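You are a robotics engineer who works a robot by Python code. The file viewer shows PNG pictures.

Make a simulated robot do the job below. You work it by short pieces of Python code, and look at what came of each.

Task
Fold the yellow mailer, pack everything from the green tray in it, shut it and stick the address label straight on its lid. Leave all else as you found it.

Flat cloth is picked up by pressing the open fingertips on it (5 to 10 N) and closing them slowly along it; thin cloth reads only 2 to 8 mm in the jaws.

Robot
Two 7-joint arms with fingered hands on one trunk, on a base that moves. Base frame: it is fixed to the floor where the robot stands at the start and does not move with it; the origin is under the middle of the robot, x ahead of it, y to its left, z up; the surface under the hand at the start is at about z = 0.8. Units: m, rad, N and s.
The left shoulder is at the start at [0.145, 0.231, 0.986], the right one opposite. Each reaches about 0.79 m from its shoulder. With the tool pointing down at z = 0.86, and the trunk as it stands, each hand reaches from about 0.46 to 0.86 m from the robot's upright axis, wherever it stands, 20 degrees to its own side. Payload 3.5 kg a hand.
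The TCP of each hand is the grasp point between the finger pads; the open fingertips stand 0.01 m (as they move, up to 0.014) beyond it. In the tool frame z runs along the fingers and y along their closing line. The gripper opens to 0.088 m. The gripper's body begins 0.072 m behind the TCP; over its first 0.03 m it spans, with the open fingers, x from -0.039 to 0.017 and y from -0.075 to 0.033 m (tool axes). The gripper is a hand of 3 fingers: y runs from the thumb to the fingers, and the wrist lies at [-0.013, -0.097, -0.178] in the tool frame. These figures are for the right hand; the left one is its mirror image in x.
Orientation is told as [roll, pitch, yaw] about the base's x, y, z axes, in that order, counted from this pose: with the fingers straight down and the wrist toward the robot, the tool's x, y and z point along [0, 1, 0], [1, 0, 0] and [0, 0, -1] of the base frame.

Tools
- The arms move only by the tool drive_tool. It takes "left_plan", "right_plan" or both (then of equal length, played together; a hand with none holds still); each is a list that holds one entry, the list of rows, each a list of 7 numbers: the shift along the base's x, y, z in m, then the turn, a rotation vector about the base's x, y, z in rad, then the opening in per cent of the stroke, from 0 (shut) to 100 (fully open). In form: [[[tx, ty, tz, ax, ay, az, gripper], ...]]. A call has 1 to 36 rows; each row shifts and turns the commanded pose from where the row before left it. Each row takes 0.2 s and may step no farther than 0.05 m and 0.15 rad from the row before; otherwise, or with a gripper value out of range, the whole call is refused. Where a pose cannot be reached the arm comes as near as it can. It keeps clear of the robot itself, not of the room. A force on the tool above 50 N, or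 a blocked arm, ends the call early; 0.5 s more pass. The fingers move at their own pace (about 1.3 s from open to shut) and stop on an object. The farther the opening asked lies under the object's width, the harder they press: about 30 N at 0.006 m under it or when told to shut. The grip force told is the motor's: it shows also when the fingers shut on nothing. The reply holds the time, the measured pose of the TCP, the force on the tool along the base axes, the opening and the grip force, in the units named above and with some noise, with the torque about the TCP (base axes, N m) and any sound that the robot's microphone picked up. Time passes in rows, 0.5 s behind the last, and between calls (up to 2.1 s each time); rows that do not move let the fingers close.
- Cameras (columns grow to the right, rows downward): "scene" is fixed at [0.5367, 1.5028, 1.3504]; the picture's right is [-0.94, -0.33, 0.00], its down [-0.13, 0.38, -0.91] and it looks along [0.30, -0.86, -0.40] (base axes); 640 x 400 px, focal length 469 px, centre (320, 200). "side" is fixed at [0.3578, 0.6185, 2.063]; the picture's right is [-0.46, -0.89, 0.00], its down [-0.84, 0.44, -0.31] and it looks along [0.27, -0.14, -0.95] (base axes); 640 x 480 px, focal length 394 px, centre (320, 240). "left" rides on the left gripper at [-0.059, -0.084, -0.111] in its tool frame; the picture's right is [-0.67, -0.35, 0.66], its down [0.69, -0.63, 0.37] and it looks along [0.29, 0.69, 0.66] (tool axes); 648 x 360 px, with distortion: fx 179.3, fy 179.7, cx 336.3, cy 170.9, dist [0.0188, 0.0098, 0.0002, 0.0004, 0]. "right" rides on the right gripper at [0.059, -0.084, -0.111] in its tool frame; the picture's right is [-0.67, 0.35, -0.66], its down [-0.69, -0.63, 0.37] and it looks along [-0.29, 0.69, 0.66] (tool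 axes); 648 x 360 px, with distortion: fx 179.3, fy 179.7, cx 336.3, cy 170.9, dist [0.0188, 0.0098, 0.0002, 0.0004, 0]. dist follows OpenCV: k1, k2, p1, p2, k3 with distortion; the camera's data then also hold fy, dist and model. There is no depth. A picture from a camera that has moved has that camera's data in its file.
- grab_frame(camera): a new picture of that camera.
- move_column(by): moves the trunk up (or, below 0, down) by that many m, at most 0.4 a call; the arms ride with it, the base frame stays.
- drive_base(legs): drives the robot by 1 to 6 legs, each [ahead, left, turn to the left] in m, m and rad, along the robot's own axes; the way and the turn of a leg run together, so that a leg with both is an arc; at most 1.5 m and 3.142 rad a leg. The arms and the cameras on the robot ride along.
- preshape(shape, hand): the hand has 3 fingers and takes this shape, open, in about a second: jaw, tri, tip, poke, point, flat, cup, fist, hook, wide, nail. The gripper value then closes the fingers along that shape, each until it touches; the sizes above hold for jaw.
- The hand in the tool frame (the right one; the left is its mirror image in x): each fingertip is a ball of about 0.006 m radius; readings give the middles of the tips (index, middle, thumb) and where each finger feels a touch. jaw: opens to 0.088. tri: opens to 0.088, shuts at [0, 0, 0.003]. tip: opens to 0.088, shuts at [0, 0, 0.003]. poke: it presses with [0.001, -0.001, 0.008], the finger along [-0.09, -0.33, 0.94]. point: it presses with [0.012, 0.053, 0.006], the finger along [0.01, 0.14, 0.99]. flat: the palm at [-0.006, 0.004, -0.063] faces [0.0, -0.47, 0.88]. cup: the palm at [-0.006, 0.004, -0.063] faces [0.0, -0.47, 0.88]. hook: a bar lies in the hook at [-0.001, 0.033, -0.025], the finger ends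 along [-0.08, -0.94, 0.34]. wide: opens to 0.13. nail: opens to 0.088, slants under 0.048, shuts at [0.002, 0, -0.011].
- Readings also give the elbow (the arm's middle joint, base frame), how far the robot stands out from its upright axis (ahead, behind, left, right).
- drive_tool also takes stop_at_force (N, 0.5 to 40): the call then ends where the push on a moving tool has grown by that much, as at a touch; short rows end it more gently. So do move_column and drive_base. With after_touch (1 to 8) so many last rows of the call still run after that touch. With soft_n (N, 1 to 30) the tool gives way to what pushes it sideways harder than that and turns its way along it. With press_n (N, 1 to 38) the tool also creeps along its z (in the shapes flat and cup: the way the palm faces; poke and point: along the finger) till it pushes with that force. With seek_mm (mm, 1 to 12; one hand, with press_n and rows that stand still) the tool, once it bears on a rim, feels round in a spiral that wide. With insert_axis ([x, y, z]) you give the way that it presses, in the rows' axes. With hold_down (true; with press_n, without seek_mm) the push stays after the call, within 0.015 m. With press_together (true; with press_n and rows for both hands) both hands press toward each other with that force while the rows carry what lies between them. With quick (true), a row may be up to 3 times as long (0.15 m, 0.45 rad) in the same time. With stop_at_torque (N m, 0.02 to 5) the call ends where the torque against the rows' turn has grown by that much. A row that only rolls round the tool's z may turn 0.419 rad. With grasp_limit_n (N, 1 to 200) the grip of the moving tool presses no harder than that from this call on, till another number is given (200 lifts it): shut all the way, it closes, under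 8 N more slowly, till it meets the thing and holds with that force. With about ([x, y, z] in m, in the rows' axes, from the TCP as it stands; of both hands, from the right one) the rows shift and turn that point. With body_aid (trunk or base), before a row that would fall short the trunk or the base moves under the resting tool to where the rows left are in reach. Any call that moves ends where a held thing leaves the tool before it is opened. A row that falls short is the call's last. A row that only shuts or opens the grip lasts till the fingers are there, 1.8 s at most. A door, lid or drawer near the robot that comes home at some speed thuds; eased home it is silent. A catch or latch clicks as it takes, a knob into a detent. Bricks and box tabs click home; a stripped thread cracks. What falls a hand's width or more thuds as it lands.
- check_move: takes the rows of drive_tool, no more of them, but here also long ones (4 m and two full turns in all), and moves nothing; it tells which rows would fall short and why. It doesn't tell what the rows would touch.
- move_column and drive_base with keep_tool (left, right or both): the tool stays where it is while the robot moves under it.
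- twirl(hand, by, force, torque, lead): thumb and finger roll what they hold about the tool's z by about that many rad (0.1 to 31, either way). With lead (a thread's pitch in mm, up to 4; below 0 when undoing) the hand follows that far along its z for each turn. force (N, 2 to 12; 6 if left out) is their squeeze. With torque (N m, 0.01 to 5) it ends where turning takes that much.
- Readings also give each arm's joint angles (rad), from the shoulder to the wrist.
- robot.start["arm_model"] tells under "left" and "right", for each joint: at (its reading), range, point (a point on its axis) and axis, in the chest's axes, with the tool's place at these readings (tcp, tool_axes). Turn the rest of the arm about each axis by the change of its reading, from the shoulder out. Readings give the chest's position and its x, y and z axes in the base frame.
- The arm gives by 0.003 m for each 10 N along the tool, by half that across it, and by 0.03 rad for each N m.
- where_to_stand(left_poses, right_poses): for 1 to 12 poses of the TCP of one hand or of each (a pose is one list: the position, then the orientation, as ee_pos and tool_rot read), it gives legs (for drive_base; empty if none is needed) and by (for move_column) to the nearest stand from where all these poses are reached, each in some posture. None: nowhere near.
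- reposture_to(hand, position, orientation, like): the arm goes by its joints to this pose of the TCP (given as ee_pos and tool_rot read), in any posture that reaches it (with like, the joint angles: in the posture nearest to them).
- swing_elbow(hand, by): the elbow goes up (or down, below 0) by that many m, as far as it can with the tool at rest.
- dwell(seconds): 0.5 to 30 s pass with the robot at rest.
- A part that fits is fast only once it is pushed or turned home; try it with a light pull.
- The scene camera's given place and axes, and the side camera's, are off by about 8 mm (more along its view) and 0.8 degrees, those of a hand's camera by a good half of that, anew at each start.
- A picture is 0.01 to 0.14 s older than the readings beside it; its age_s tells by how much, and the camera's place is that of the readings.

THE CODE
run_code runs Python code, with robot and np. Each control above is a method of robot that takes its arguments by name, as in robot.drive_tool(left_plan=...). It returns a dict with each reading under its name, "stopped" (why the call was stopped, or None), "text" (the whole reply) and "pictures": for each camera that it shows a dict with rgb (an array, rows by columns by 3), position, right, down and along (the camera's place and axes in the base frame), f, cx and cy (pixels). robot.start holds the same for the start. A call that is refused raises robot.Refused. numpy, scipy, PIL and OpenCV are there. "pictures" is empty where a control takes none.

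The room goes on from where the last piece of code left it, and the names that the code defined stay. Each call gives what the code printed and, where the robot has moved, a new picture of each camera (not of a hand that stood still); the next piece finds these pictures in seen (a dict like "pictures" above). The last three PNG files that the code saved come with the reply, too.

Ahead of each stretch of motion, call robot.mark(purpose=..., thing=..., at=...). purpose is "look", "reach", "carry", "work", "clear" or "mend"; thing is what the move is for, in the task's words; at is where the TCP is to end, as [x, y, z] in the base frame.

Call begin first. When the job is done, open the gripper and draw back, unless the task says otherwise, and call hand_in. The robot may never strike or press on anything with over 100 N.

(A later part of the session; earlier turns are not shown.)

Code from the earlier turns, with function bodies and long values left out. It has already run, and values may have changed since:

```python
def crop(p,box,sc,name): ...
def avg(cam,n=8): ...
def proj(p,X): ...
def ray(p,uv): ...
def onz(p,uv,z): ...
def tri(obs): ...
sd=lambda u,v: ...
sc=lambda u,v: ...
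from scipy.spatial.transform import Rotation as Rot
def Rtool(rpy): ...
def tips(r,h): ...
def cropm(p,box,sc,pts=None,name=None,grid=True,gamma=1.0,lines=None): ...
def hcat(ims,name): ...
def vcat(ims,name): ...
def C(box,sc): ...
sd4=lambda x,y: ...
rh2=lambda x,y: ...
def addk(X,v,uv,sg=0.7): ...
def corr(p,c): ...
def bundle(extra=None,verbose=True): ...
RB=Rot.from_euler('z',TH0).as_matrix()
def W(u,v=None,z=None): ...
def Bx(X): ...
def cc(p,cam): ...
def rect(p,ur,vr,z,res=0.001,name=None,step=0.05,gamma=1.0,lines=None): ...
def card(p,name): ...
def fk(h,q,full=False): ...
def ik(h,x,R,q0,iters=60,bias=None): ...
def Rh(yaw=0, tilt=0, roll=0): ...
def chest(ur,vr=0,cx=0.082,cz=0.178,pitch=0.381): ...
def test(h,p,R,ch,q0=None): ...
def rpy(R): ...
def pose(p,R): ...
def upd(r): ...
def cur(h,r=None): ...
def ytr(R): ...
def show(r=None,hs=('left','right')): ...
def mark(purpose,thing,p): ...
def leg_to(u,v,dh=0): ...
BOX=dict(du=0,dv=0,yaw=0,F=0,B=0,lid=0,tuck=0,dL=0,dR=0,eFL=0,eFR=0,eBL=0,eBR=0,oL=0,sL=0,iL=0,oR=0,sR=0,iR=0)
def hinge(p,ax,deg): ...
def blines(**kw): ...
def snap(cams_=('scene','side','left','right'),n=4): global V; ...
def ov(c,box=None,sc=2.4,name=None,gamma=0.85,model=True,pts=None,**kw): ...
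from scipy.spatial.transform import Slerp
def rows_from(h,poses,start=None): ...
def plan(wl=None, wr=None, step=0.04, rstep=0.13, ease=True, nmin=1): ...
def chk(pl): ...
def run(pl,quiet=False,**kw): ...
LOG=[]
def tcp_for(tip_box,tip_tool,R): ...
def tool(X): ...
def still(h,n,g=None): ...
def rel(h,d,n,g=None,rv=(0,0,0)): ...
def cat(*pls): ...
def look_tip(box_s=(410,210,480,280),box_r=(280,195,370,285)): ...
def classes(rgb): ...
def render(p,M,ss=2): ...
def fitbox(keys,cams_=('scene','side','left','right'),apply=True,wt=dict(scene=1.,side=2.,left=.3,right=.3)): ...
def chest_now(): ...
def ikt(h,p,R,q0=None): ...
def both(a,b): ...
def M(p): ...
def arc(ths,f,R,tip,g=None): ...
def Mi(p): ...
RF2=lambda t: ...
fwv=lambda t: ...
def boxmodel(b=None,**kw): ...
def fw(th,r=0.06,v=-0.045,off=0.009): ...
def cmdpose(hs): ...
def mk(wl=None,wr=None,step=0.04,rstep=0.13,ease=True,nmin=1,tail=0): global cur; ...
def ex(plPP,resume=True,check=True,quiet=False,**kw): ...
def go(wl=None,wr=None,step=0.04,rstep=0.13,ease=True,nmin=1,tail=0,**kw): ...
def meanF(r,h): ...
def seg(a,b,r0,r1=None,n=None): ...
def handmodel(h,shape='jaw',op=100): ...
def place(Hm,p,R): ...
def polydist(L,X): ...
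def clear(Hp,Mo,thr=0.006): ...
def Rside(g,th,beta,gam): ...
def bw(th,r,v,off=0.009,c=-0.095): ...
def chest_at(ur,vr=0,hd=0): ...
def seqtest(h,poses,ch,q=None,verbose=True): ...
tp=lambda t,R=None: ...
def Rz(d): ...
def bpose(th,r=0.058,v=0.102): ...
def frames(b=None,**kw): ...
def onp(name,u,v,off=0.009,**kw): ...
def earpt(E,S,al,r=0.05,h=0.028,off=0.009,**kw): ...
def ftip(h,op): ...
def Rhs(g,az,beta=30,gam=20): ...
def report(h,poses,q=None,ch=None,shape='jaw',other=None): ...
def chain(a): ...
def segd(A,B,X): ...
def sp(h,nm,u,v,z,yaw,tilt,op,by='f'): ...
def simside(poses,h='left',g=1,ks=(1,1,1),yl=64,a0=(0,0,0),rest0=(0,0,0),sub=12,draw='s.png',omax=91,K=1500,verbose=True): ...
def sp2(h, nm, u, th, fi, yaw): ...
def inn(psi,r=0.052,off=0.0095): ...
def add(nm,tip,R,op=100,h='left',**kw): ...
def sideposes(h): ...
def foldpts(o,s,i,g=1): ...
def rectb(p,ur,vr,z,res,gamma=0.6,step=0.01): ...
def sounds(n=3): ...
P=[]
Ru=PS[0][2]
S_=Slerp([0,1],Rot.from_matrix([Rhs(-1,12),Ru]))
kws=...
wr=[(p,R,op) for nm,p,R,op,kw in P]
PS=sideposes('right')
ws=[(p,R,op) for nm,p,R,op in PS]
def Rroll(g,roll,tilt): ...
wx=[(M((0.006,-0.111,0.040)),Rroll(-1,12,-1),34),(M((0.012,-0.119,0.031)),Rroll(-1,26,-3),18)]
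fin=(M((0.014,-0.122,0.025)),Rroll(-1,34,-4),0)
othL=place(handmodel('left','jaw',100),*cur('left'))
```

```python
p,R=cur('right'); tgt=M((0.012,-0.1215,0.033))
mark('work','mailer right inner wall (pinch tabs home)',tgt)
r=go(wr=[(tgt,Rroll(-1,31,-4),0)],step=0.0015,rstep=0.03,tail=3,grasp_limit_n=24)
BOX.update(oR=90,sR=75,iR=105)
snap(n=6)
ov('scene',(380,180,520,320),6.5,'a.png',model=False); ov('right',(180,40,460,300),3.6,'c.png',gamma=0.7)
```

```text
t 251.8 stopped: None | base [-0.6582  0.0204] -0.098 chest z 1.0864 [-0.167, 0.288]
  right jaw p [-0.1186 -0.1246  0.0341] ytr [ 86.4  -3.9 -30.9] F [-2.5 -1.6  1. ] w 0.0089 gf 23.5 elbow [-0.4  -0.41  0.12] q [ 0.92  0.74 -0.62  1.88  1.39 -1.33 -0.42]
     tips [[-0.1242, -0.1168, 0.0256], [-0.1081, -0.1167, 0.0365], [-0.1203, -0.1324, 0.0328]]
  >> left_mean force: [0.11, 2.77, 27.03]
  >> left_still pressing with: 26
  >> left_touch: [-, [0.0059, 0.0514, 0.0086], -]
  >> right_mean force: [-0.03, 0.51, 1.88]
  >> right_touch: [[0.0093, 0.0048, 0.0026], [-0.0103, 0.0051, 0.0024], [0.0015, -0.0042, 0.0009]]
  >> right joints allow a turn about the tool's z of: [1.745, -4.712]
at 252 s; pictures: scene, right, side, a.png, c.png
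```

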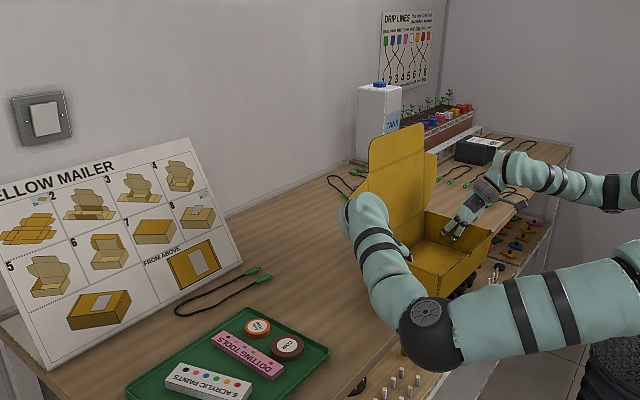

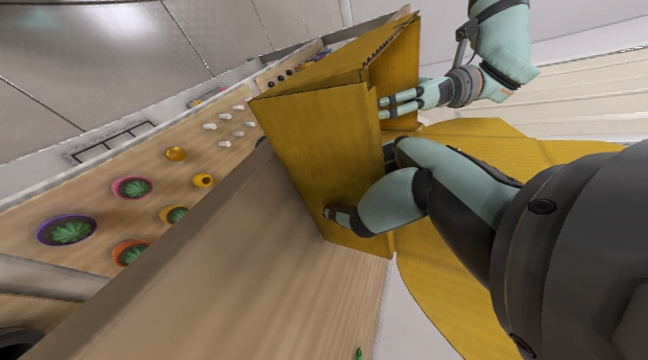

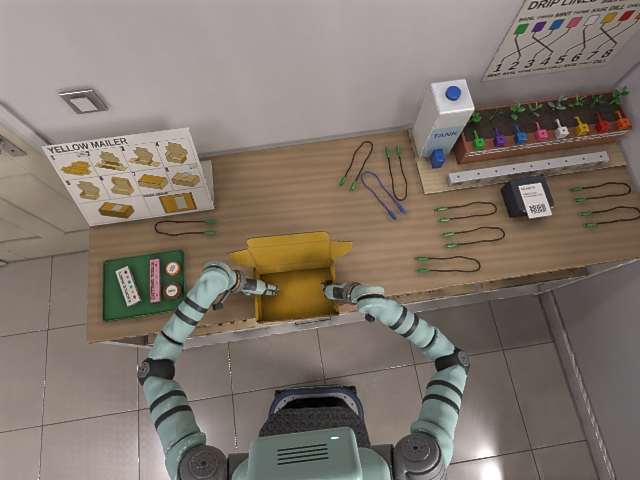

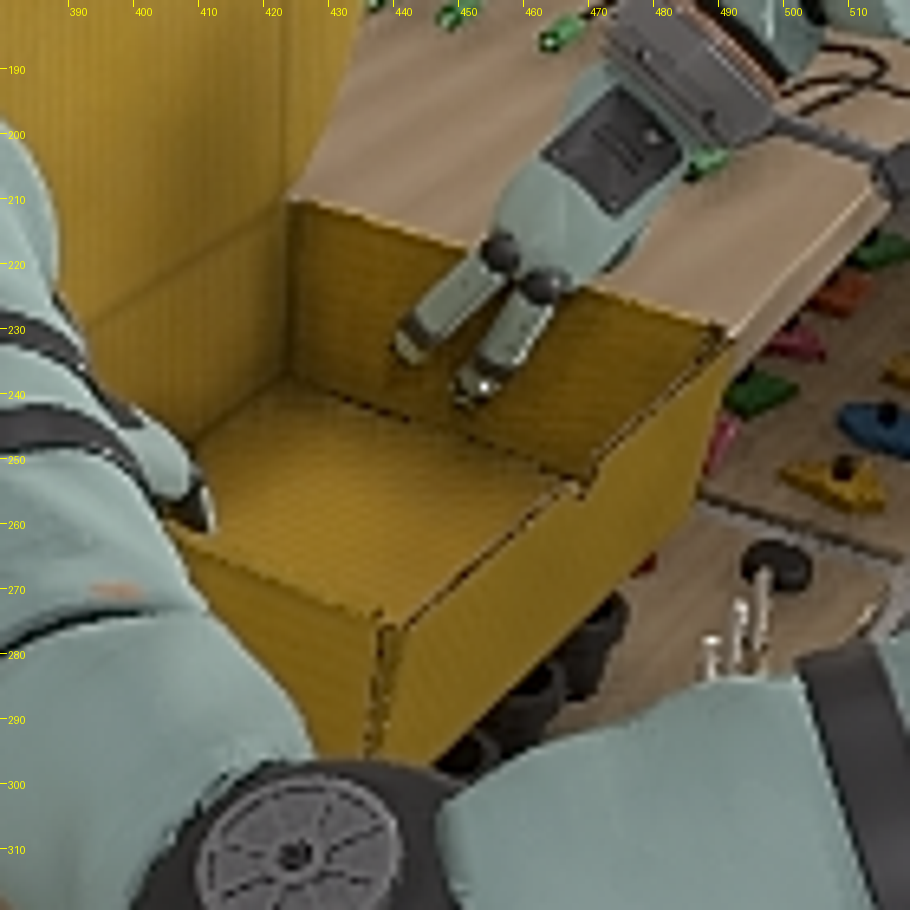

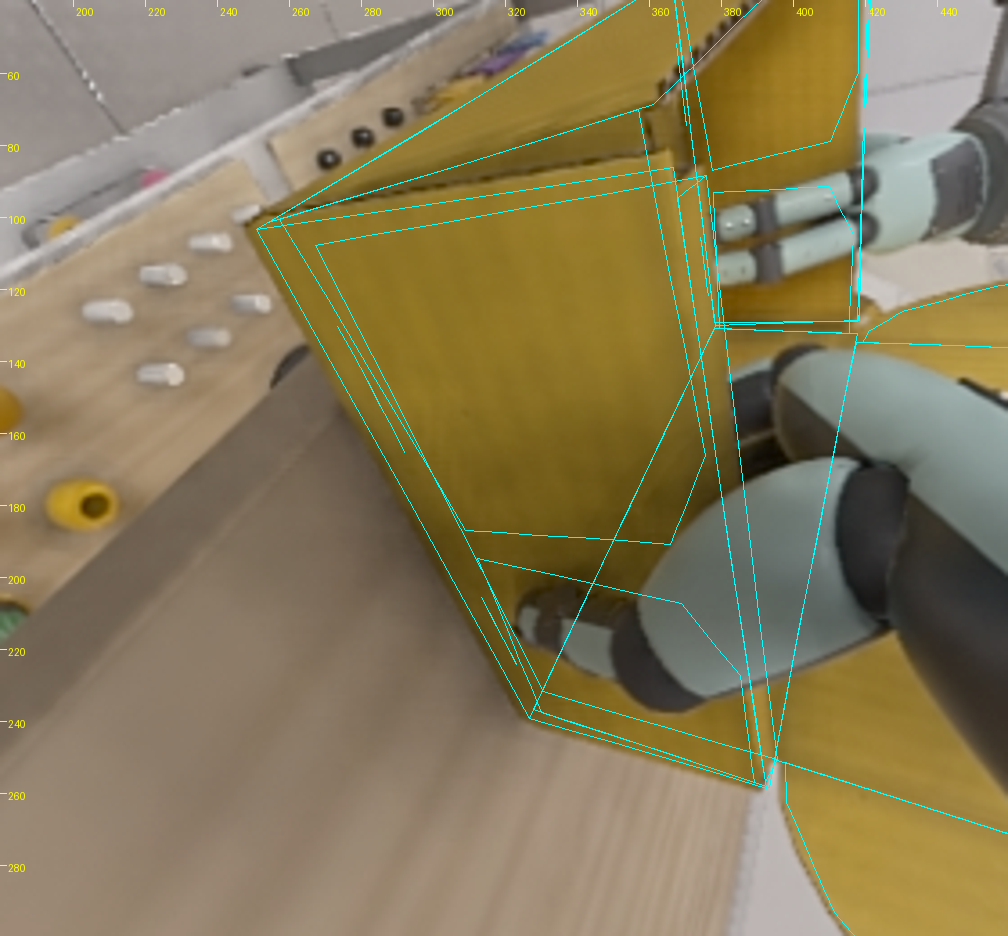

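```python
p,R=cur('right'); ax=Rz(BOX['yaw'])@np.array([0,1.,0])
mark('work','mailer right inner wall (press top down)',p-[0,0,0.017])
pl=cat(rel('right',(0.003,0,0),2,0,rv=ax*np.radians(-4)),still('right',7,0))
r=run(pl,grasp_limit_n=8,press_n=36,insert_axis=[0,0,-1]); print('torque',np.array(r['right_wrist_torque'])@RB)
snap(n=6)
ov('scene',(380,180,520,320),6.5,'a.png',model=False); ov('right',(200,40,480,300),3.6,'c.png',gamma=0.7)
```

```text
HEARD call heard: click, click
t 254.1 stopped: None | base [-0.6583  0.0204] -0.098 chest z 1.0876 [-0.167, 0.288]
  right jaw p [-0.1186 -0.1238  0.0156] ytr [ 86.4  -4.4 -33. ] F [ 0.3  4.  34.2] w 0.0103 gf 7.7 elbow [-0.41 -0.4   0.11] q [ 0.87  0.72 -0.63  1.86  1.3  -1.27 -0.46]
     tips [[-0.12, -0.1167, 0.0108], [-0.1091, -0.116, 0.0181], [-0.117, -0.1344, 0.0161]]
  >> left_mean force: [2.32, 1.55, 25.48]
  >> left_still pressing with: 26
  >> left_touch: [-, [0.007, 0.0524, 0.0084], -]
  >> right_mean force: [0.56, 2.2, 26.34]
  >> right_touch: [[0.0044, 0.0031, 0.0021], [-0.0095, 0.0024, 0.0015], [-0.0019, -0.0053, 0.0016]]
  >> right joints allow a turn about the tool's z of: [1.396, -4.712]
  >> heard: click, click
torque [-0.293   1.3885 -0.32  ]
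at 254 s; pictures: scene, right, side, a.png, c.png
```

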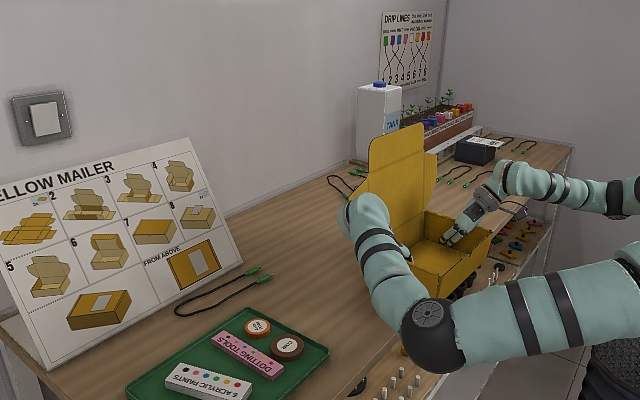

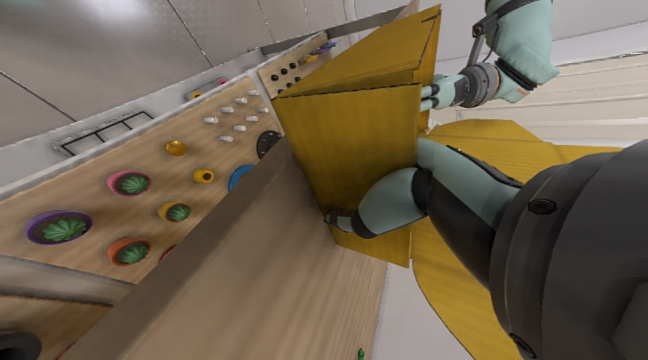

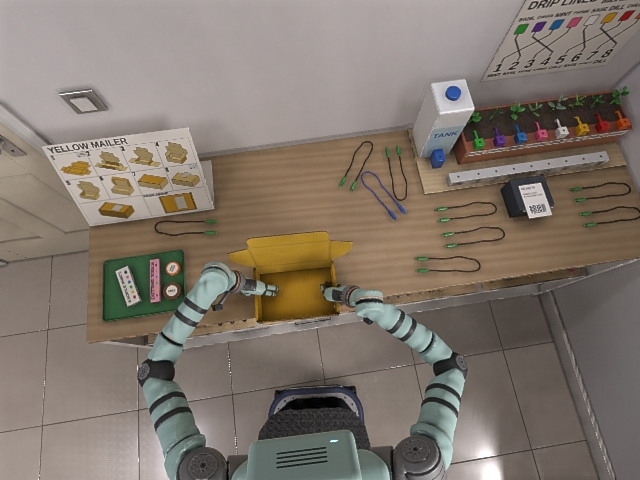

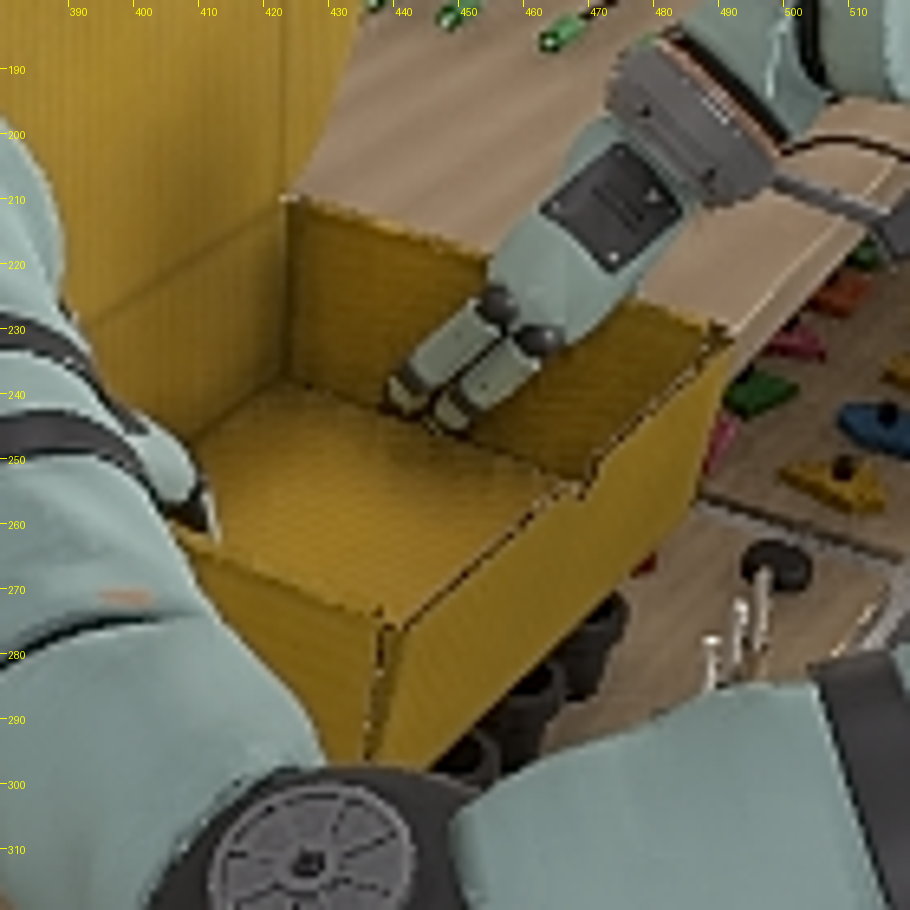

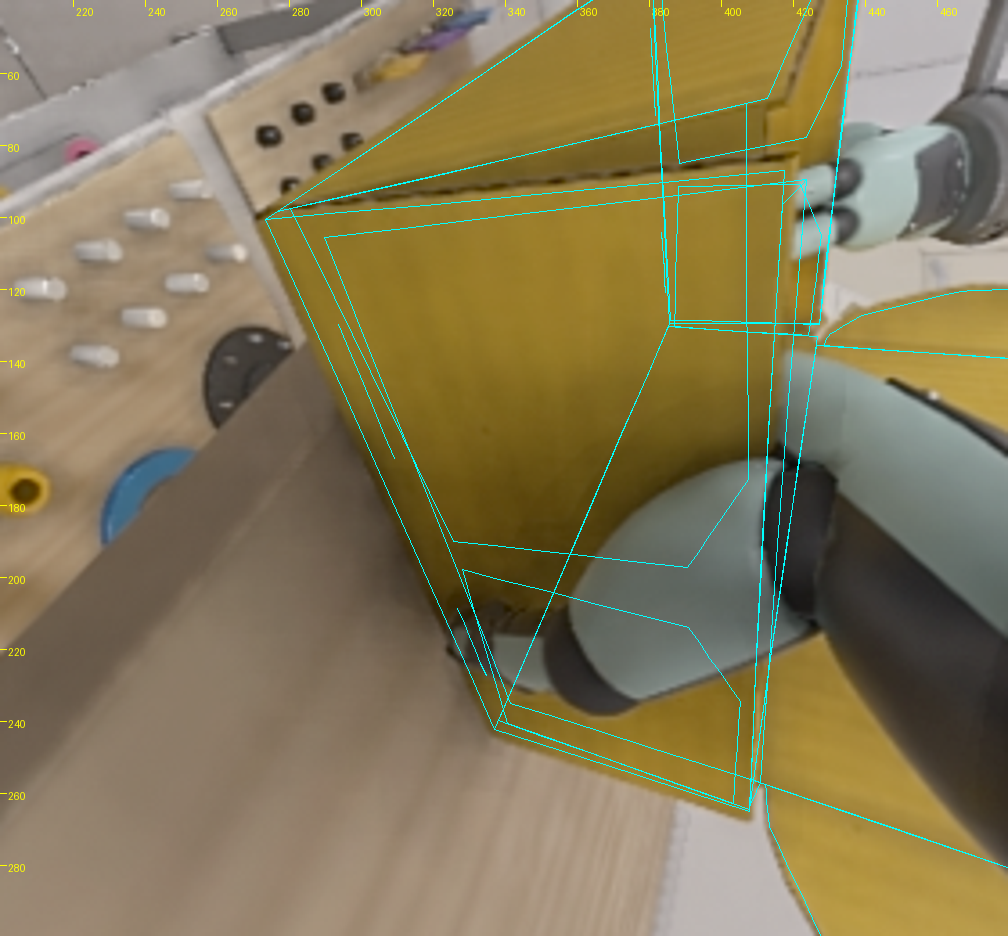

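```python
BOX.update(oR=90,sR=90,iR=90)
snap(n=16)
ov('scene',(130,290,350,400),6.5,'a.png',gamma=0.85,model=False); ov('side',(95,240,195,330),11,'b.png',gamma=0.9,model=False)
```

```text
at 254 s; pictures: a.png, b.png
```

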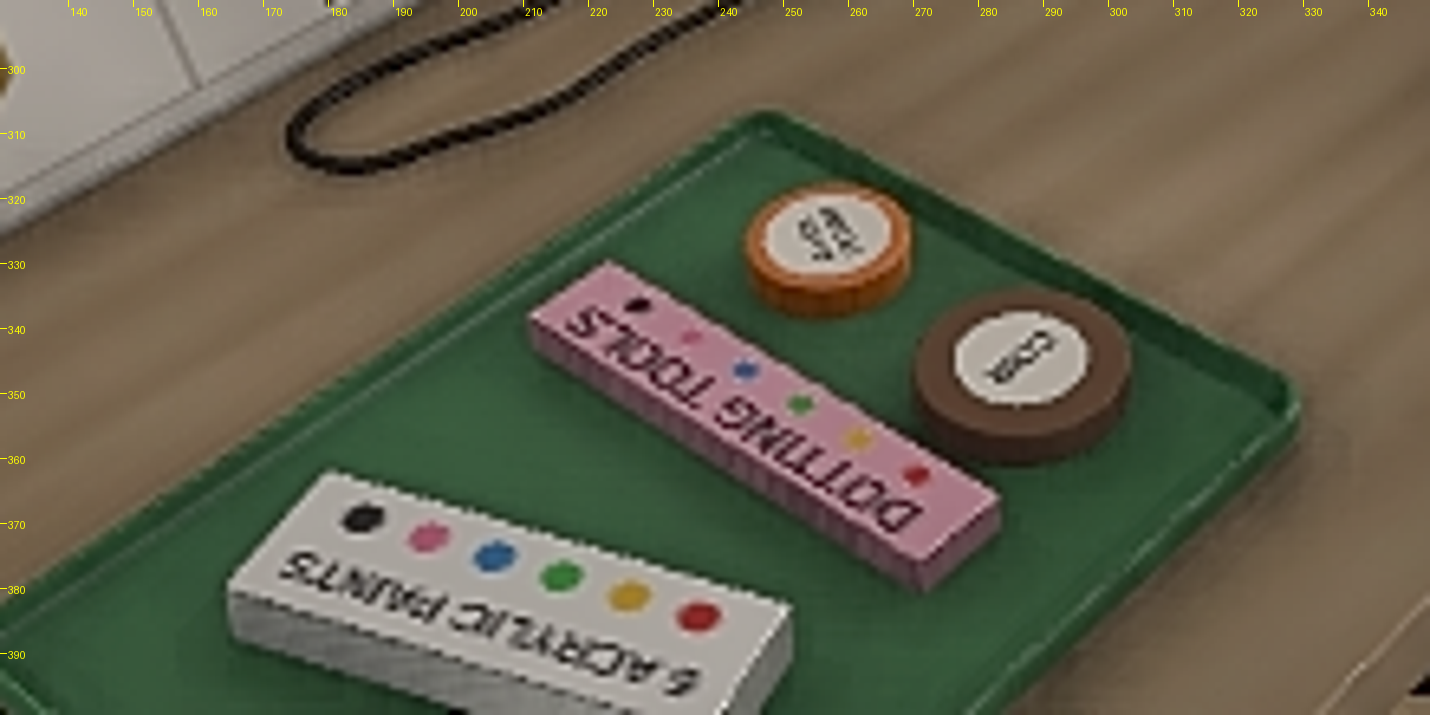

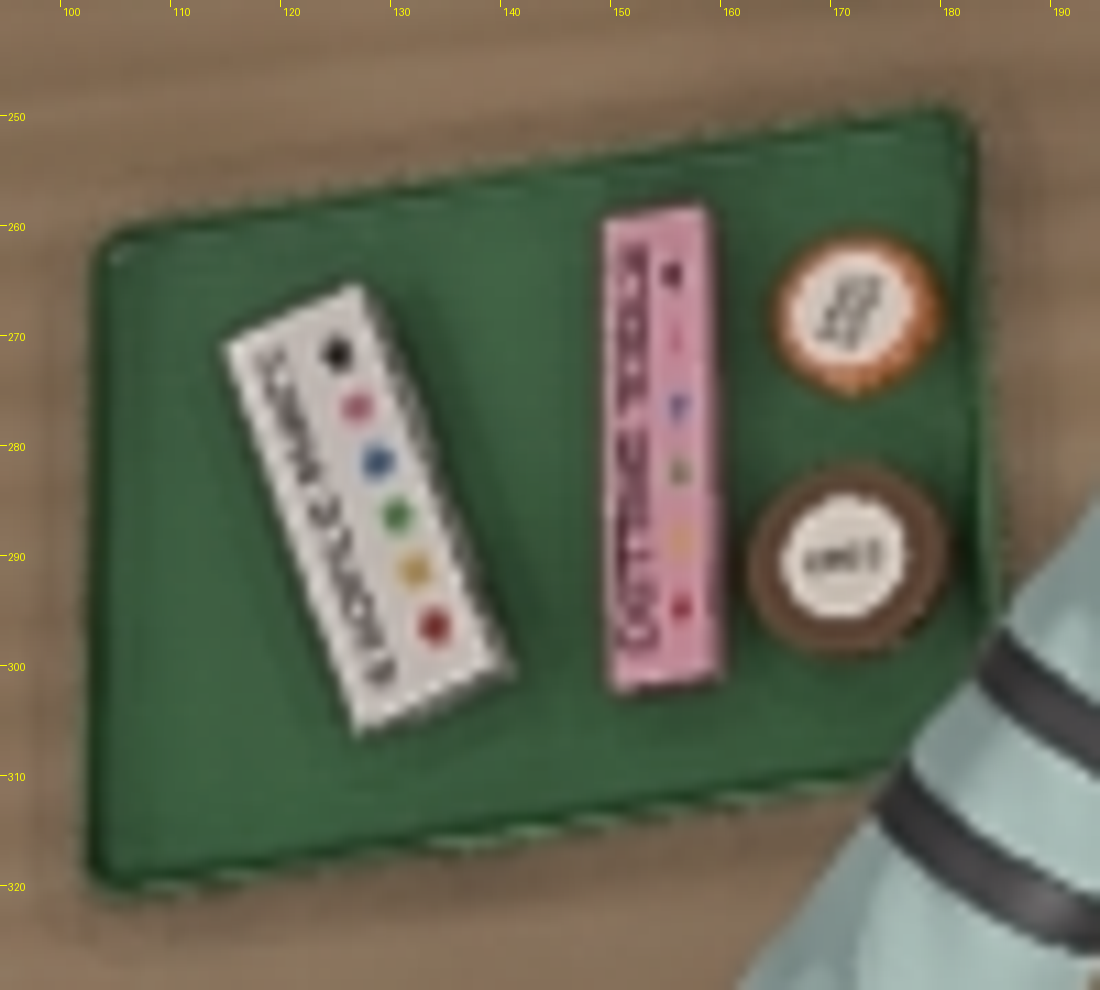

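```python
ps,pd=cc(V['scene'],'scene'),cc(V['side'],'side')
sx=lambda x,y:(130+x/6.5-0.5,290+y/6.5-0.5); dx=lambda x,y:(95+x/11-0.5,240+y/11-0.5)
obs={'pink farR':(sx(609,259),dx(705,205)),'pink farL':(sx(527,315),dx(603,219)),'pink nearR':(sx(1000,497),dx(718,674)),'pink nearL':(sx(921,561),dx(611,690)),
 'pink dot k':(sx(637,305),dx(672,273)),'pink dot r':(sx(916,475),dx(682,609)),
 'white farR':(sx(329,469),dx(355,283)),'white farL':(sx(225,586),dx(219,344)),'white nearR':(sx(793,606),dx(499,668)),'white dot k':(sx(363,518),dx(338,355)),'white dot r':(sx(698,617),dx(434,628)),
 'orange':(sx(828,235),dx(852,313)),'brown':(sx(1021,358),dx(844,557))}
PT={}
for k,(a,b) in obs.items():
    X,e=tri([(ps,a),(pd,b)]); PT[k]=Bx(X); print(k,Bx(X).round(4),np.round(e,4))
for k,top,bot in (('pink nearL',sx(921,561),sx(923,593)),('white farL',sx(225,586),sx(232,637))):
    z0=PT[k][2]; X=W(PT[k]); hs=np.linspace(0,0.03,301); e=[np.linalg.norm(proj(ps,X-[0,0,h])-np.array(bot)) for h in hs]; print(k,'height',hs[np.argmin(e)],min(e))
print('white nearL',Bx(onz(pd,np.array(dx(357,735)),0.8+PT['white farL'][2])).round(4))
for k,pts in (('orange',[sx(745,243),sx(911,230),sx(835,183),sx(820,290)]),('brown',[sx(913,372),sx(1131,357),sx(1030,290),sx(1010,434)])):
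    Q=[Bx(onz(ps,np.array(q_),0.8+PT[k][2])) for q_ in pts]; print(k,[round(float(np.linalg.norm(q_[:2]-PT[k][:2])),4) for q_ in Q])
for k,(a,b) in {'tray farR':(sx(765,112),dx(965,118)),}.items(): X,e=tri([(ps,a),(pd,b)]); print(k,Bx(X).round(4),e)
print([Bx(onz(pd,np.array(dx(*q_)),0.815)).round(3).tolist() for q_ in((972,130),(1000,600),(100,240),(90,880),(860,765))])
```

```text
pink farR [0.058  0.4229 0.0149] [0.0001 0.0001]
pink farL [0.0574 0.452  0.0159] [0.0005 0.0005]
pink nearR [-0.0822  0.4238  0.0135] [0.0002 0.0002]
pink nearL [-0.083   0.4529  0.0162] [0.0002 0.0002]
pink dot k [0.0375 0.4321 0.0164] [0.0006 0.0006]
pink dot r [-0.0625  0.4325  0.0157] [0.0001 0.0001]
white farR [0.047 0.522 0.021] [0.0009 0.0009]
white farL [0.0342 0.5607 0.0219] [0.0011 0.0011]
white nearR [-0.0721  0.4833  0.0193] [0.0002 0.0002]
white dot k [0.0264 0.5273 0.0212] [0.0003 0.0003]
white dot r [-0.0586  0.5004  0.0214] [0.0003 0.0003]
orange [0.0179 0.3808 0.0161] [0.0001 0.0001]
brown [-0.0549  0.3856  0.0161] [0.0004 0.0004]
pink nearL height 0.009899999999999999 0.1853474171495868
white farL height 0.0161 0.39734494818205457
white nearL [-0.0859  0.5222  0.0219]
orange [0.0222, 0.0222, 0.0225, 0.0225]
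brown [0.0273, 0.0284, 0.0262, 0.0279]
tray farR [0.0753 0.3474 0.0107] [0.0009044125419636143, 0.0009044125419635736]
[[0.069, 0.344, 0.015], [-0.074, 0.342, 0.015], [0.075, 0.6, 0.015], [-0.114, 0.6, 0.015], [-0.115, 0.384, 0.015]]
at 254 s; pictures: none, as the robot has not moved
```

```python
ITEM=dict(orange=dict(c=(0.018,0.3808),w=0.045,top=0.016),brown=dict(c=(-0.0549,0.3856),w=0.055,top=0.016),pink=dict(c=(-0.0124,0.438),w=0.029,top=0.0155,yaw=-0.4,L=0.140),white=dict(c=(-0.0192,0.522),w=0.041,top=0.0212,yaw=17.8,L=0.126))
seen_=sorted({(round(r_['left_gripper_width'],3),tuple(np.round(np.array(r_['left_fingertips'])[:,1:].ravel(),4))) for r_ in LOG if r_['left_shape']=='jaw' and r_['left_finger_force']<1.5 and 0.02<r_['left_gripper_width']<0.08})
for s in seen_: print(s[0],np.array(s[1]).tolist())
fitbox(['du','dv','yaw','B','lid'],cams_=('scene','side'))
def flappt(S,al,th,r=0.047,h=0.062,off=0.0105):
    g=1 if S=='L' else -1
    return onp('d'+S,0.153+h,g*(0.1115+r),off,**{'d'+S:al,'lid':BOX['lid']+th})
def flapposes(hand):
    global P
    g=1 if hand=='left' else -1; S='L' if g>0 else 'R'; P=[]; Re=Rhs(g,0)
    for al,th in((-8,0),(12,10),(32,17),(55,11),(80,3),(105,-4),(125,-8),(140,-13)): add('d%d'%al,flappt(S,al,th),Re,h=hand,**{'d'+S:max(min(al,138),0),'lid':BOX['lid']+th})
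    return P
p,R=cur('right'); Re=Rhs(-1,0); S_=Slerp([0,1],Rot.from_matrix([R,Re])); P=[]
P.append(('open',p+[-0.002,0,0.005],R,35,{})); P.append(('up',p+[-0.02,-0.002,0.05],R,50,{})); P.append(('up2',p+[-0.025,-0.012,0.10],S_(0.15).as_matrix(),70,{}))
add('out',M((0.035,-0.185,0.135)),S_(0.6).as_matrix(),95,h='right'); add('out2',M((0.10,-0.203,0.138)),Re,h='right'); Pa=P
Pf=flapposes('right'); othL=place(handmodel('left','jaw',100),*cur('left'))
q=report('right',Pa+Pf,other=othL)
```

```text
0.026 [0.0196, 0.0037, 0.0218, 0.003, -0.0166, 0.0018]
0.03 [0.0226, 0.0032, 0.0242, 0.0025, -0.0161, 0.0014]
0.051 [0.0327, 0.0034, 0.0319, 0.003, -0.0323, 0.0017]
0.053 [0.0312, 0.0038, 0.0319, 0.003, -0.0323, 0.0017]
0.053 [0.0312, 0.0038, 0.0327, 0.0024, -0.0323, 0.0017]
0.053 [0.032, 0.0037, 0.0319, 0.003, -0.0323, 0.0017]
0.053 [0.0329, 0.0029, 0.0326, 0.0036, -0.0331, 0.0034]
0.054 [0.0396, 0.003, 0.0319, 0.003, -0.0337, 0.0028]
0.056 [0.0329, 0.0029, 0.0344, 0.0028, -0.0318, 0.004]
0.057 [0.036, 0.0042, 0.0356, 0.0032, -0.0344, 0.0018]
0.061 [0.0351, 0.0036, 0.0364, 0.0027, -0.0373, 0.0025]
0.062 [0.0378, 0.0031, 0.0363, 0.0031, -0.0387, 0.0012]
0.063 [0.0372, 0.0027, 0.0386, 0.0035, -0.0387, 0.0012]
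0.063 [0.0378, 0.0031, 0.0364, 0.0035, -0.0387, 0.0012]
0.063 [0.0378, 0.0031, 0.0377, 0.0028, -0.0387, 0.0012]
0.064 [0.0378, 0.0031, 0.0391, 0.0031, -0.0387, 0.0012]
0.064 [0.039, 0.003, 0.0377, 0.0028, -0.0405, 0.0019]
0.064 [0.0393, 0.003, 0.0383, 0.0033, -0.04, 0.0022]
0.065 [0.039, 0.003, 0.0379, 0.0024, -0.0402, 0.003]
0.065 [0.0392, 0.0038, 0.0386, 0.0032, -0.039, 0.0021]
0.065 [0.0393, 0.003, 0.0393, 0.0039, -0.0387, 0.0021]
0.066 [0.039, 0.003, 0.0387, 0.0029, -0.0397, 0.0028]
0.066 [0.039, 0.003, 0.0388, 0.0038, -0.0397, 0.0028]
0.066 [0.0393, 0.003, 0.0392, 0.0032, -0.0402, 0.0028]
0.066 [0.0393, 0.003, 0.0397, 0.003, -0.0389, 0.0027]
0.067 [0.039, 0.003, 0.0407, 0.003, -0.0397, 0.0028]
0.067 [0.0393, 0.003, 0.0392, 0.0032, -0.0403, 0.0032]
0.067 [0.0393, 0.003, 0.0394, 0.0026, -0.0401, 0.0027]
0.069 [0.0411, 0.0028, 0.0424, 0.0036, -0.0418, 0.0018]
0.072 [0.0397, 0.0042, 0.0432, 0.0037, -0.0426, 0.0021]
0.077 [0.0444, 0.0042, 0.0452, 0.003, -0.0455, 0.0021]
fit {'du': -0.1237, 'dv': -0.0032, 'yaw': -3.3133, 'B': 85.8181, 'lid': 0.4016} cost 1007 -> 865
open p [-0.121 -0.124  0.021] e 0.0 [ 0.87  0.73 -0.63  1.88  1.31 -1.28 -0.44] elb [-0.41 -0.4   0.11] m 0.63 {'index-table': 9, 'middle-table': 16, 'thumb-eFR': 3, 'thumb-oR': 0, 'thumb-sR': 0, 'thumb-table': 15, 'palm-eFR': 0, 'palm-oR': -1, 'palm-sR': -5, 'palm-iR': -5}  hands 127
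up p [-0.139 -0.126  0.066] e 0.0 [ 0.92  0.8  -0.6   2.01  1.4  -1.38 -0.31] elb [-0.41 -0.41  0.13] m 0.51 {}  hands 140
up2 p [-0.144 -0.136  0.116] e 0.0 [ 1.04  0.86 -0.53  1.93  1.73 -1.48 -0.07] elb [-0.39 -0.42  0.17] m 0.58 {}  hands 165
out p [-0.132 -0.224  0.133] e 0.0 [ 1.04  1.   -0.49  1.43  2.43 -1.58  0.18] elb [-0.41 -0.45  0.2 ] m 0.43 {}  hands 257
out2 p [-0.078 -0.234  0.149] e 0.0 [ 1.16  0.88 -0.62  0.93  2.81 -1.64  0.59] elb [-0.37 -0.42  0.2 ] m 0.05 {}  hands 289
d-8 p [-0.07  -0.188  0.148] e 0.0 [ 1.18  0.83 -0.64  0.99  2.73 -1.52  0.6 ] elb [-0.36 -0.4   0.2 ] m 0.14 {}  hands 249
d12 p [-0.097 -0.19   0.149] e 0.0 [ 1.09  0.91 -0.62  1.19  2.71 -1.43  0.62] elb [-0.39 -0.43  0.19] m 0.15 {'index-dR': 4, 'middle-dR': 3}  hands 244
d32 p [-0.121 -0.185  0.144] e 0.0 [ 1.01  0.96 -0.6   1.33  2.68 -1.36  0.63] elb [-0.41 -0.44  0.18] m 0.18 {'index-dR': 4, 'middle-dR': 3}  hands 235
d55 p [-0.13  -0.175  0.145] e 0.0 [ 0.99  0.97 -0.6   1.41  2.65 -1.3   0.64] elb [-0.41 -0.45  0.18] m 0.21 {'index-dR': 2}  hands 225
d80 p [-0.133 -0.158  0.15 ] e 0.0 [ 1.    0.97 -0.61  1.46  2.62 -1.25  0.67] elb [-0.41 -0.44  0.18] m 0.25 {'index-dR': 1}  hands 210
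d105 p [-0.127 -0.138  0.155] e 0.0 [ 1.03  0.94 -0.64  1.46  2.57 -1.21  0.7 ] elb [-0.4  -0.44  0.18] m 0.29 {'index-dR': 1}  hands 194
d125 p [-0.118 -0.122  0.157] e 0.0 [ 1.07  0.9  -0.66  1.43  2.55 -1.19  0.71] elb [-0.39 -0.42  0.18] m 0.31 {'index-dR': 2}  hands 182
d140 p [-0.105 -0.112  0.158] e 0.0 [ 1.11  0.85 -0.68  1.37  2.54 -1.2   0.71] elb [-0.38 -0.41  0.18] m 0.32 {'index-dR': 0, 'middle-dR': 1}  hands 175
at 254 s; pictures: none, as the robot has not moved
```

```python
def flapposes(hand):
    global P
    g=1 if hand=='left' else -1; S='L' if g>0 else 'R'; P=[]
    for al,th,az in((-8,0,12),(12,10,12),(32,17,10),(55,11,8),(80,3,5),(105,-4,2),(125,-8,0),(140,-13,0)): add('d%d'%al,flappt(S,al,th),Rhs(g,az),h=hand,**{'d'+S:max(min(al,138),0),'lid':BOX['lid']+th})
    return P
Re=Rhs(-1,14); S_=Slerp([0,1],Rot.from_matrix([R,Re])); P=Pa[:2]
P.append(('up2',p+[-0.025,-0.012,0.10],S_(0.15).as_matrix(),70,{}))
add('out',M((0.035,-0.188,0.135)),S_(0.6).as_matrix(),95,h='right'); add('out2',M((0.098,-0.203,0.138)),Re,h='right'); Pa=P
Pf=flapposes('right'); q=report('right',Pa[2:]+Pf[:3],other=othL)
W_=lambda P:[(p,R,op) for nm,p,R,op,kw in P]
mark('clear','mailer right wall',Pa[0][1])
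r=go(wr=W_(Pa[:1]),step=0.006,grasp_limit_n=200,quiet=True)
r=run(still('left',3),press_n=35,hold_down=True,quiet=True)
mark('reach','mailer right dust flap',Pf[0][1])
r=go(wr=W_(Pa[1:]+Pf[:1]),step=0.028,rstep=0.13,quiet=True)
mark('work','mailer right dust flap',Pf[-1][1])
r=go(wr=W_(Pf[1:]),step=0.012,rstep=0.1,tail=2); show(hs=['left'])
snap(n=4); BOX['dR']=135; fitbox(['du','dv','yaw','lid'],cams_=('scene','side'))
ov('scene',(330,110,550,330),4.3,'a.png'); ov('side',(220,220,420,350),5,'b.png')
```

```text
up2 p [-0.144 -0.136  0.116] e 0.0 [ 1.    0.85 -0.5   1.95  1.69 -1.47 -0.05] elb [-0.4  -0.42  0.16] m 0.56 {}  hands 166
out p [-0.137 -0.221  0.13 ] e 0.0 [ 0.89  1.   -0.36  1.59  2.26 -1.41  0.26] elb [-0.43 -0.46  0.17] m 0.6 {}  hands 259
out2 p [-0.085 -0.223  0.149] e 0.0 [ 0.93  0.95 -0.44  1.33  2.47 -1.23  0.73] elb [-0.42 -0.45  0.17] m 0.39 {}  hands 289
d-8 p [-0.074 -0.179  0.148] e 0.0 [ 1.    0.88 -0.5   1.32  2.41 -1.19  0.75] elb [-0.4  -0.43  0.17] m 0.45 {}  hands 249
d12 p [-0.101 -0.18   0.149] e 0.0 [ 0.92  0.94 -0.48  1.47  2.4  -1.13  0.79] elb [-0.42 -0.44  0.16] m 0.47 {'middle-dR': 2}  hands 244
d32 p [-0.124 -0.178  0.144] e 0.0 [ 0.86  0.97 -0.46  1.55  2.41 -1.13  0.78] elb [-0.44 -0.45  0.16] m 0.45 {'middle-dR': 2}  hands 235
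t 266.1 stopped: None | base [-0.6583  0.0204] -0.098 chest z 1.0847 [-0.167, 0.288]
  right jaw p [-0.1064 -0.1121  0.1571] ytr [ -4.3 -30.5  69.6] F [-2.8 -2.2 -0.4] w 0.0867 gf 0.0 elbow [-0.38 -0.41  0.17] q [ 1.08  0.82 -0.58  1.4   2.45 -1.25  0.79]
     tips [[-0.0664, -0.09, 0.153], [-0.0638, -0.0927, 0.139], [-0.152, -0.1318, 0.1653]]
  >> left_mean force: [-0.36, 5.84, 34.37]
  >> left_still pressing with: 35
  >> left_touch: [-, [0.0057, 0.0523, 0.0093], -]
  >> right_mean force: [-2.45, -2.12, 0.45]
  >> right_touch: [-, [-0.0088, 0.0609, -0.0102], -]
  >> right joints allow a turn about the tool's z of: [1.571, -1.222]
t 266.1 stopped: None | base [-0.6583  0.0204] -0.098 chest z 1.0847 [-0.167, 0.288]
  left jaw p [-0.1004  0.1102  0.0114] ytr [-100.9    0.7    2.9] F [-2.7  6.4 35.3] w 0.0855 gf 0.1 elbow [-0.3   0.38  0.16] q [ 1.05  0.82 -0.67  1.46  2.11 -1.58 -0.58]
     tips [[-0.1142, 0.0627, 0.0103], [-0.1008, 0.0591, 0.0093], [-0.0904, 0.1596, 0.0099]]
  >> left_mean force: [-0.36, 5.84, 34.37]
  >> left_still pressing with: 35
  >> left_touch: [-, [0.0057, 0.0523, 0.0093], -]
  >> right_mean force: [-2.45, -2.12, 0.45]
  >> right_touch: [-, [-0.0088, 0.0609, -0.0102], -]
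  >> right joints allow a turn about the tool's z of: [1.571, -1.222]
fit {'du': -0.1209, 'dv': -0.0038, 'yaw': -2.6814, 'lid': -5.0187} cost 2895 -> 946
at 266 s; pictures: scene, right, side, a.png, b.png
```

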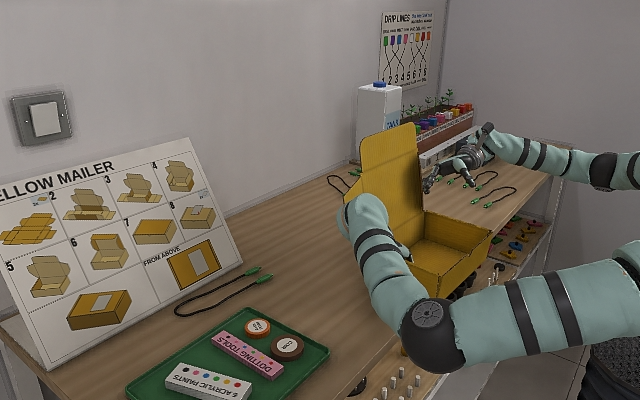

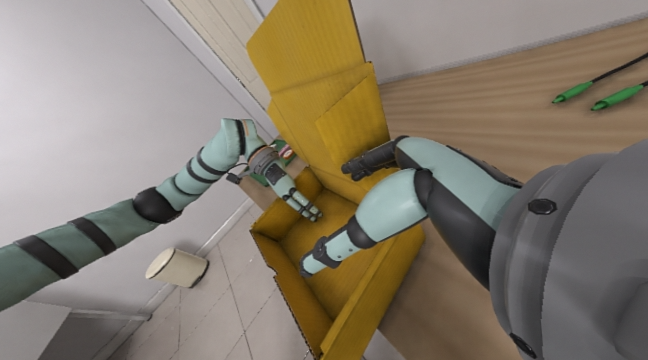

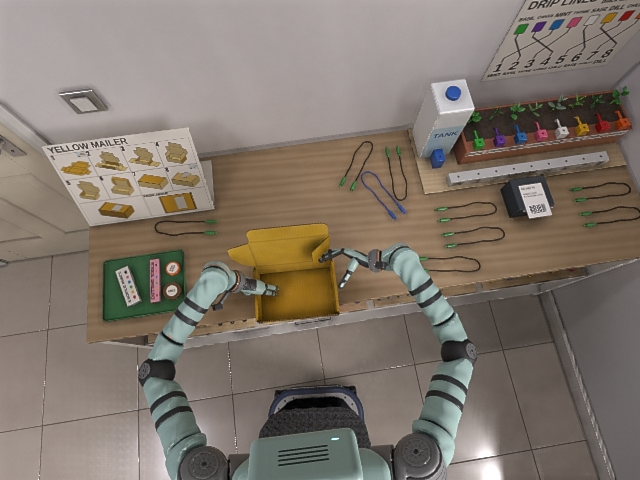

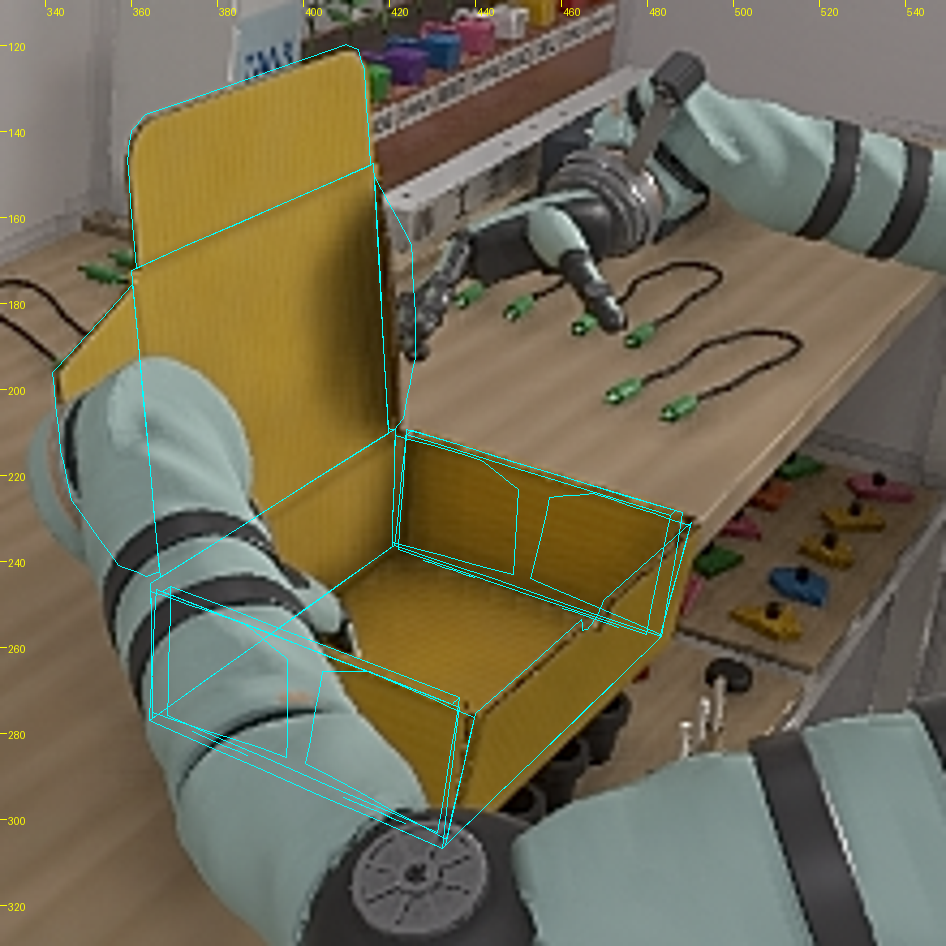

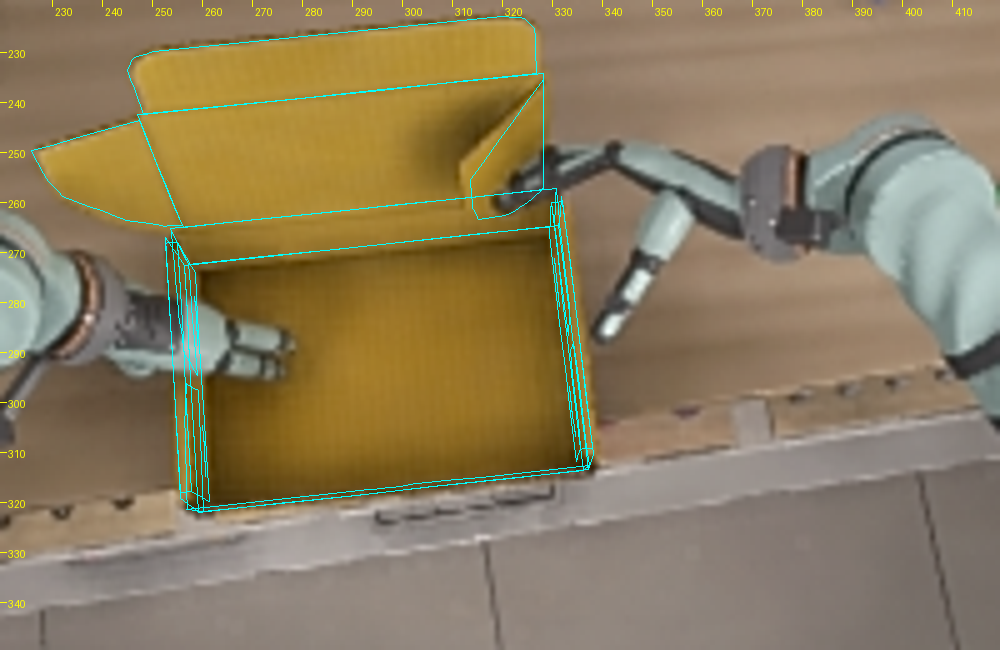

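```python
BOX.update(du=-0.1237,dv=-0.0035,yaw=-3.1,lid=0)
P=[]
for al,th,az in((120,-4,0),(95,-2,0),(68,0,2)): add('d%d'%al,flappt('R',al,th),Rhs(-1,az),h='right')
mark('clear','mailer right dust flap',P[-1][1])
r=go(wr=W_(P),step=0.014,tail=1)
snap(n=6); BOX['dR']=85; fitbox(['du','dv','yaw','B','lid','dR'],cams_=('scene','side','right'))
ov('scene',(380,110,500,260),6,'a.png'); ov('side',(290,220,360,300),12,'b.png'); ov('right',(260,20,460,220),4.5,'c.png',gamma=0.7)
```

```text
t 268.0 stopped: None | base [-0.6583  0.0204] -0.098 chest z 1.0847 [-0.167, 0.288]
  right jaw p [-0.1257 -0.1661  0.1524] ytr [ -4.  -29.1  70.4] F [-0.3  1.2  0.4] w 0.0867 gf 0.0 elbow [-0.41 -0.44  0.17] q [ 0.96  0.92 -0.5   1.44  2.54 -1.31  0.74]
     tips [[-0.0854, -0.1447, 0.149], [-0.0818, -0.1463, 0.1347], [-0.1717, -0.1853, 0.1599]]
  >> left_still pressing with: 35
  >> left_touch: [-, [0.0059, 0.0526, 0.009], -]
  >> right joints allow a turn about the tool's z of: [1.571, -1.047]
fit {'du': -0.1226, 'dv': -0.0056, 'yaw': -2.972, 'B': 84.881, 'lid': -0.046, 'dR': 86.762} cost 1852 -> 1210
at 268 s; pictures: scene, right, side, a.png, b.png, c.png
```

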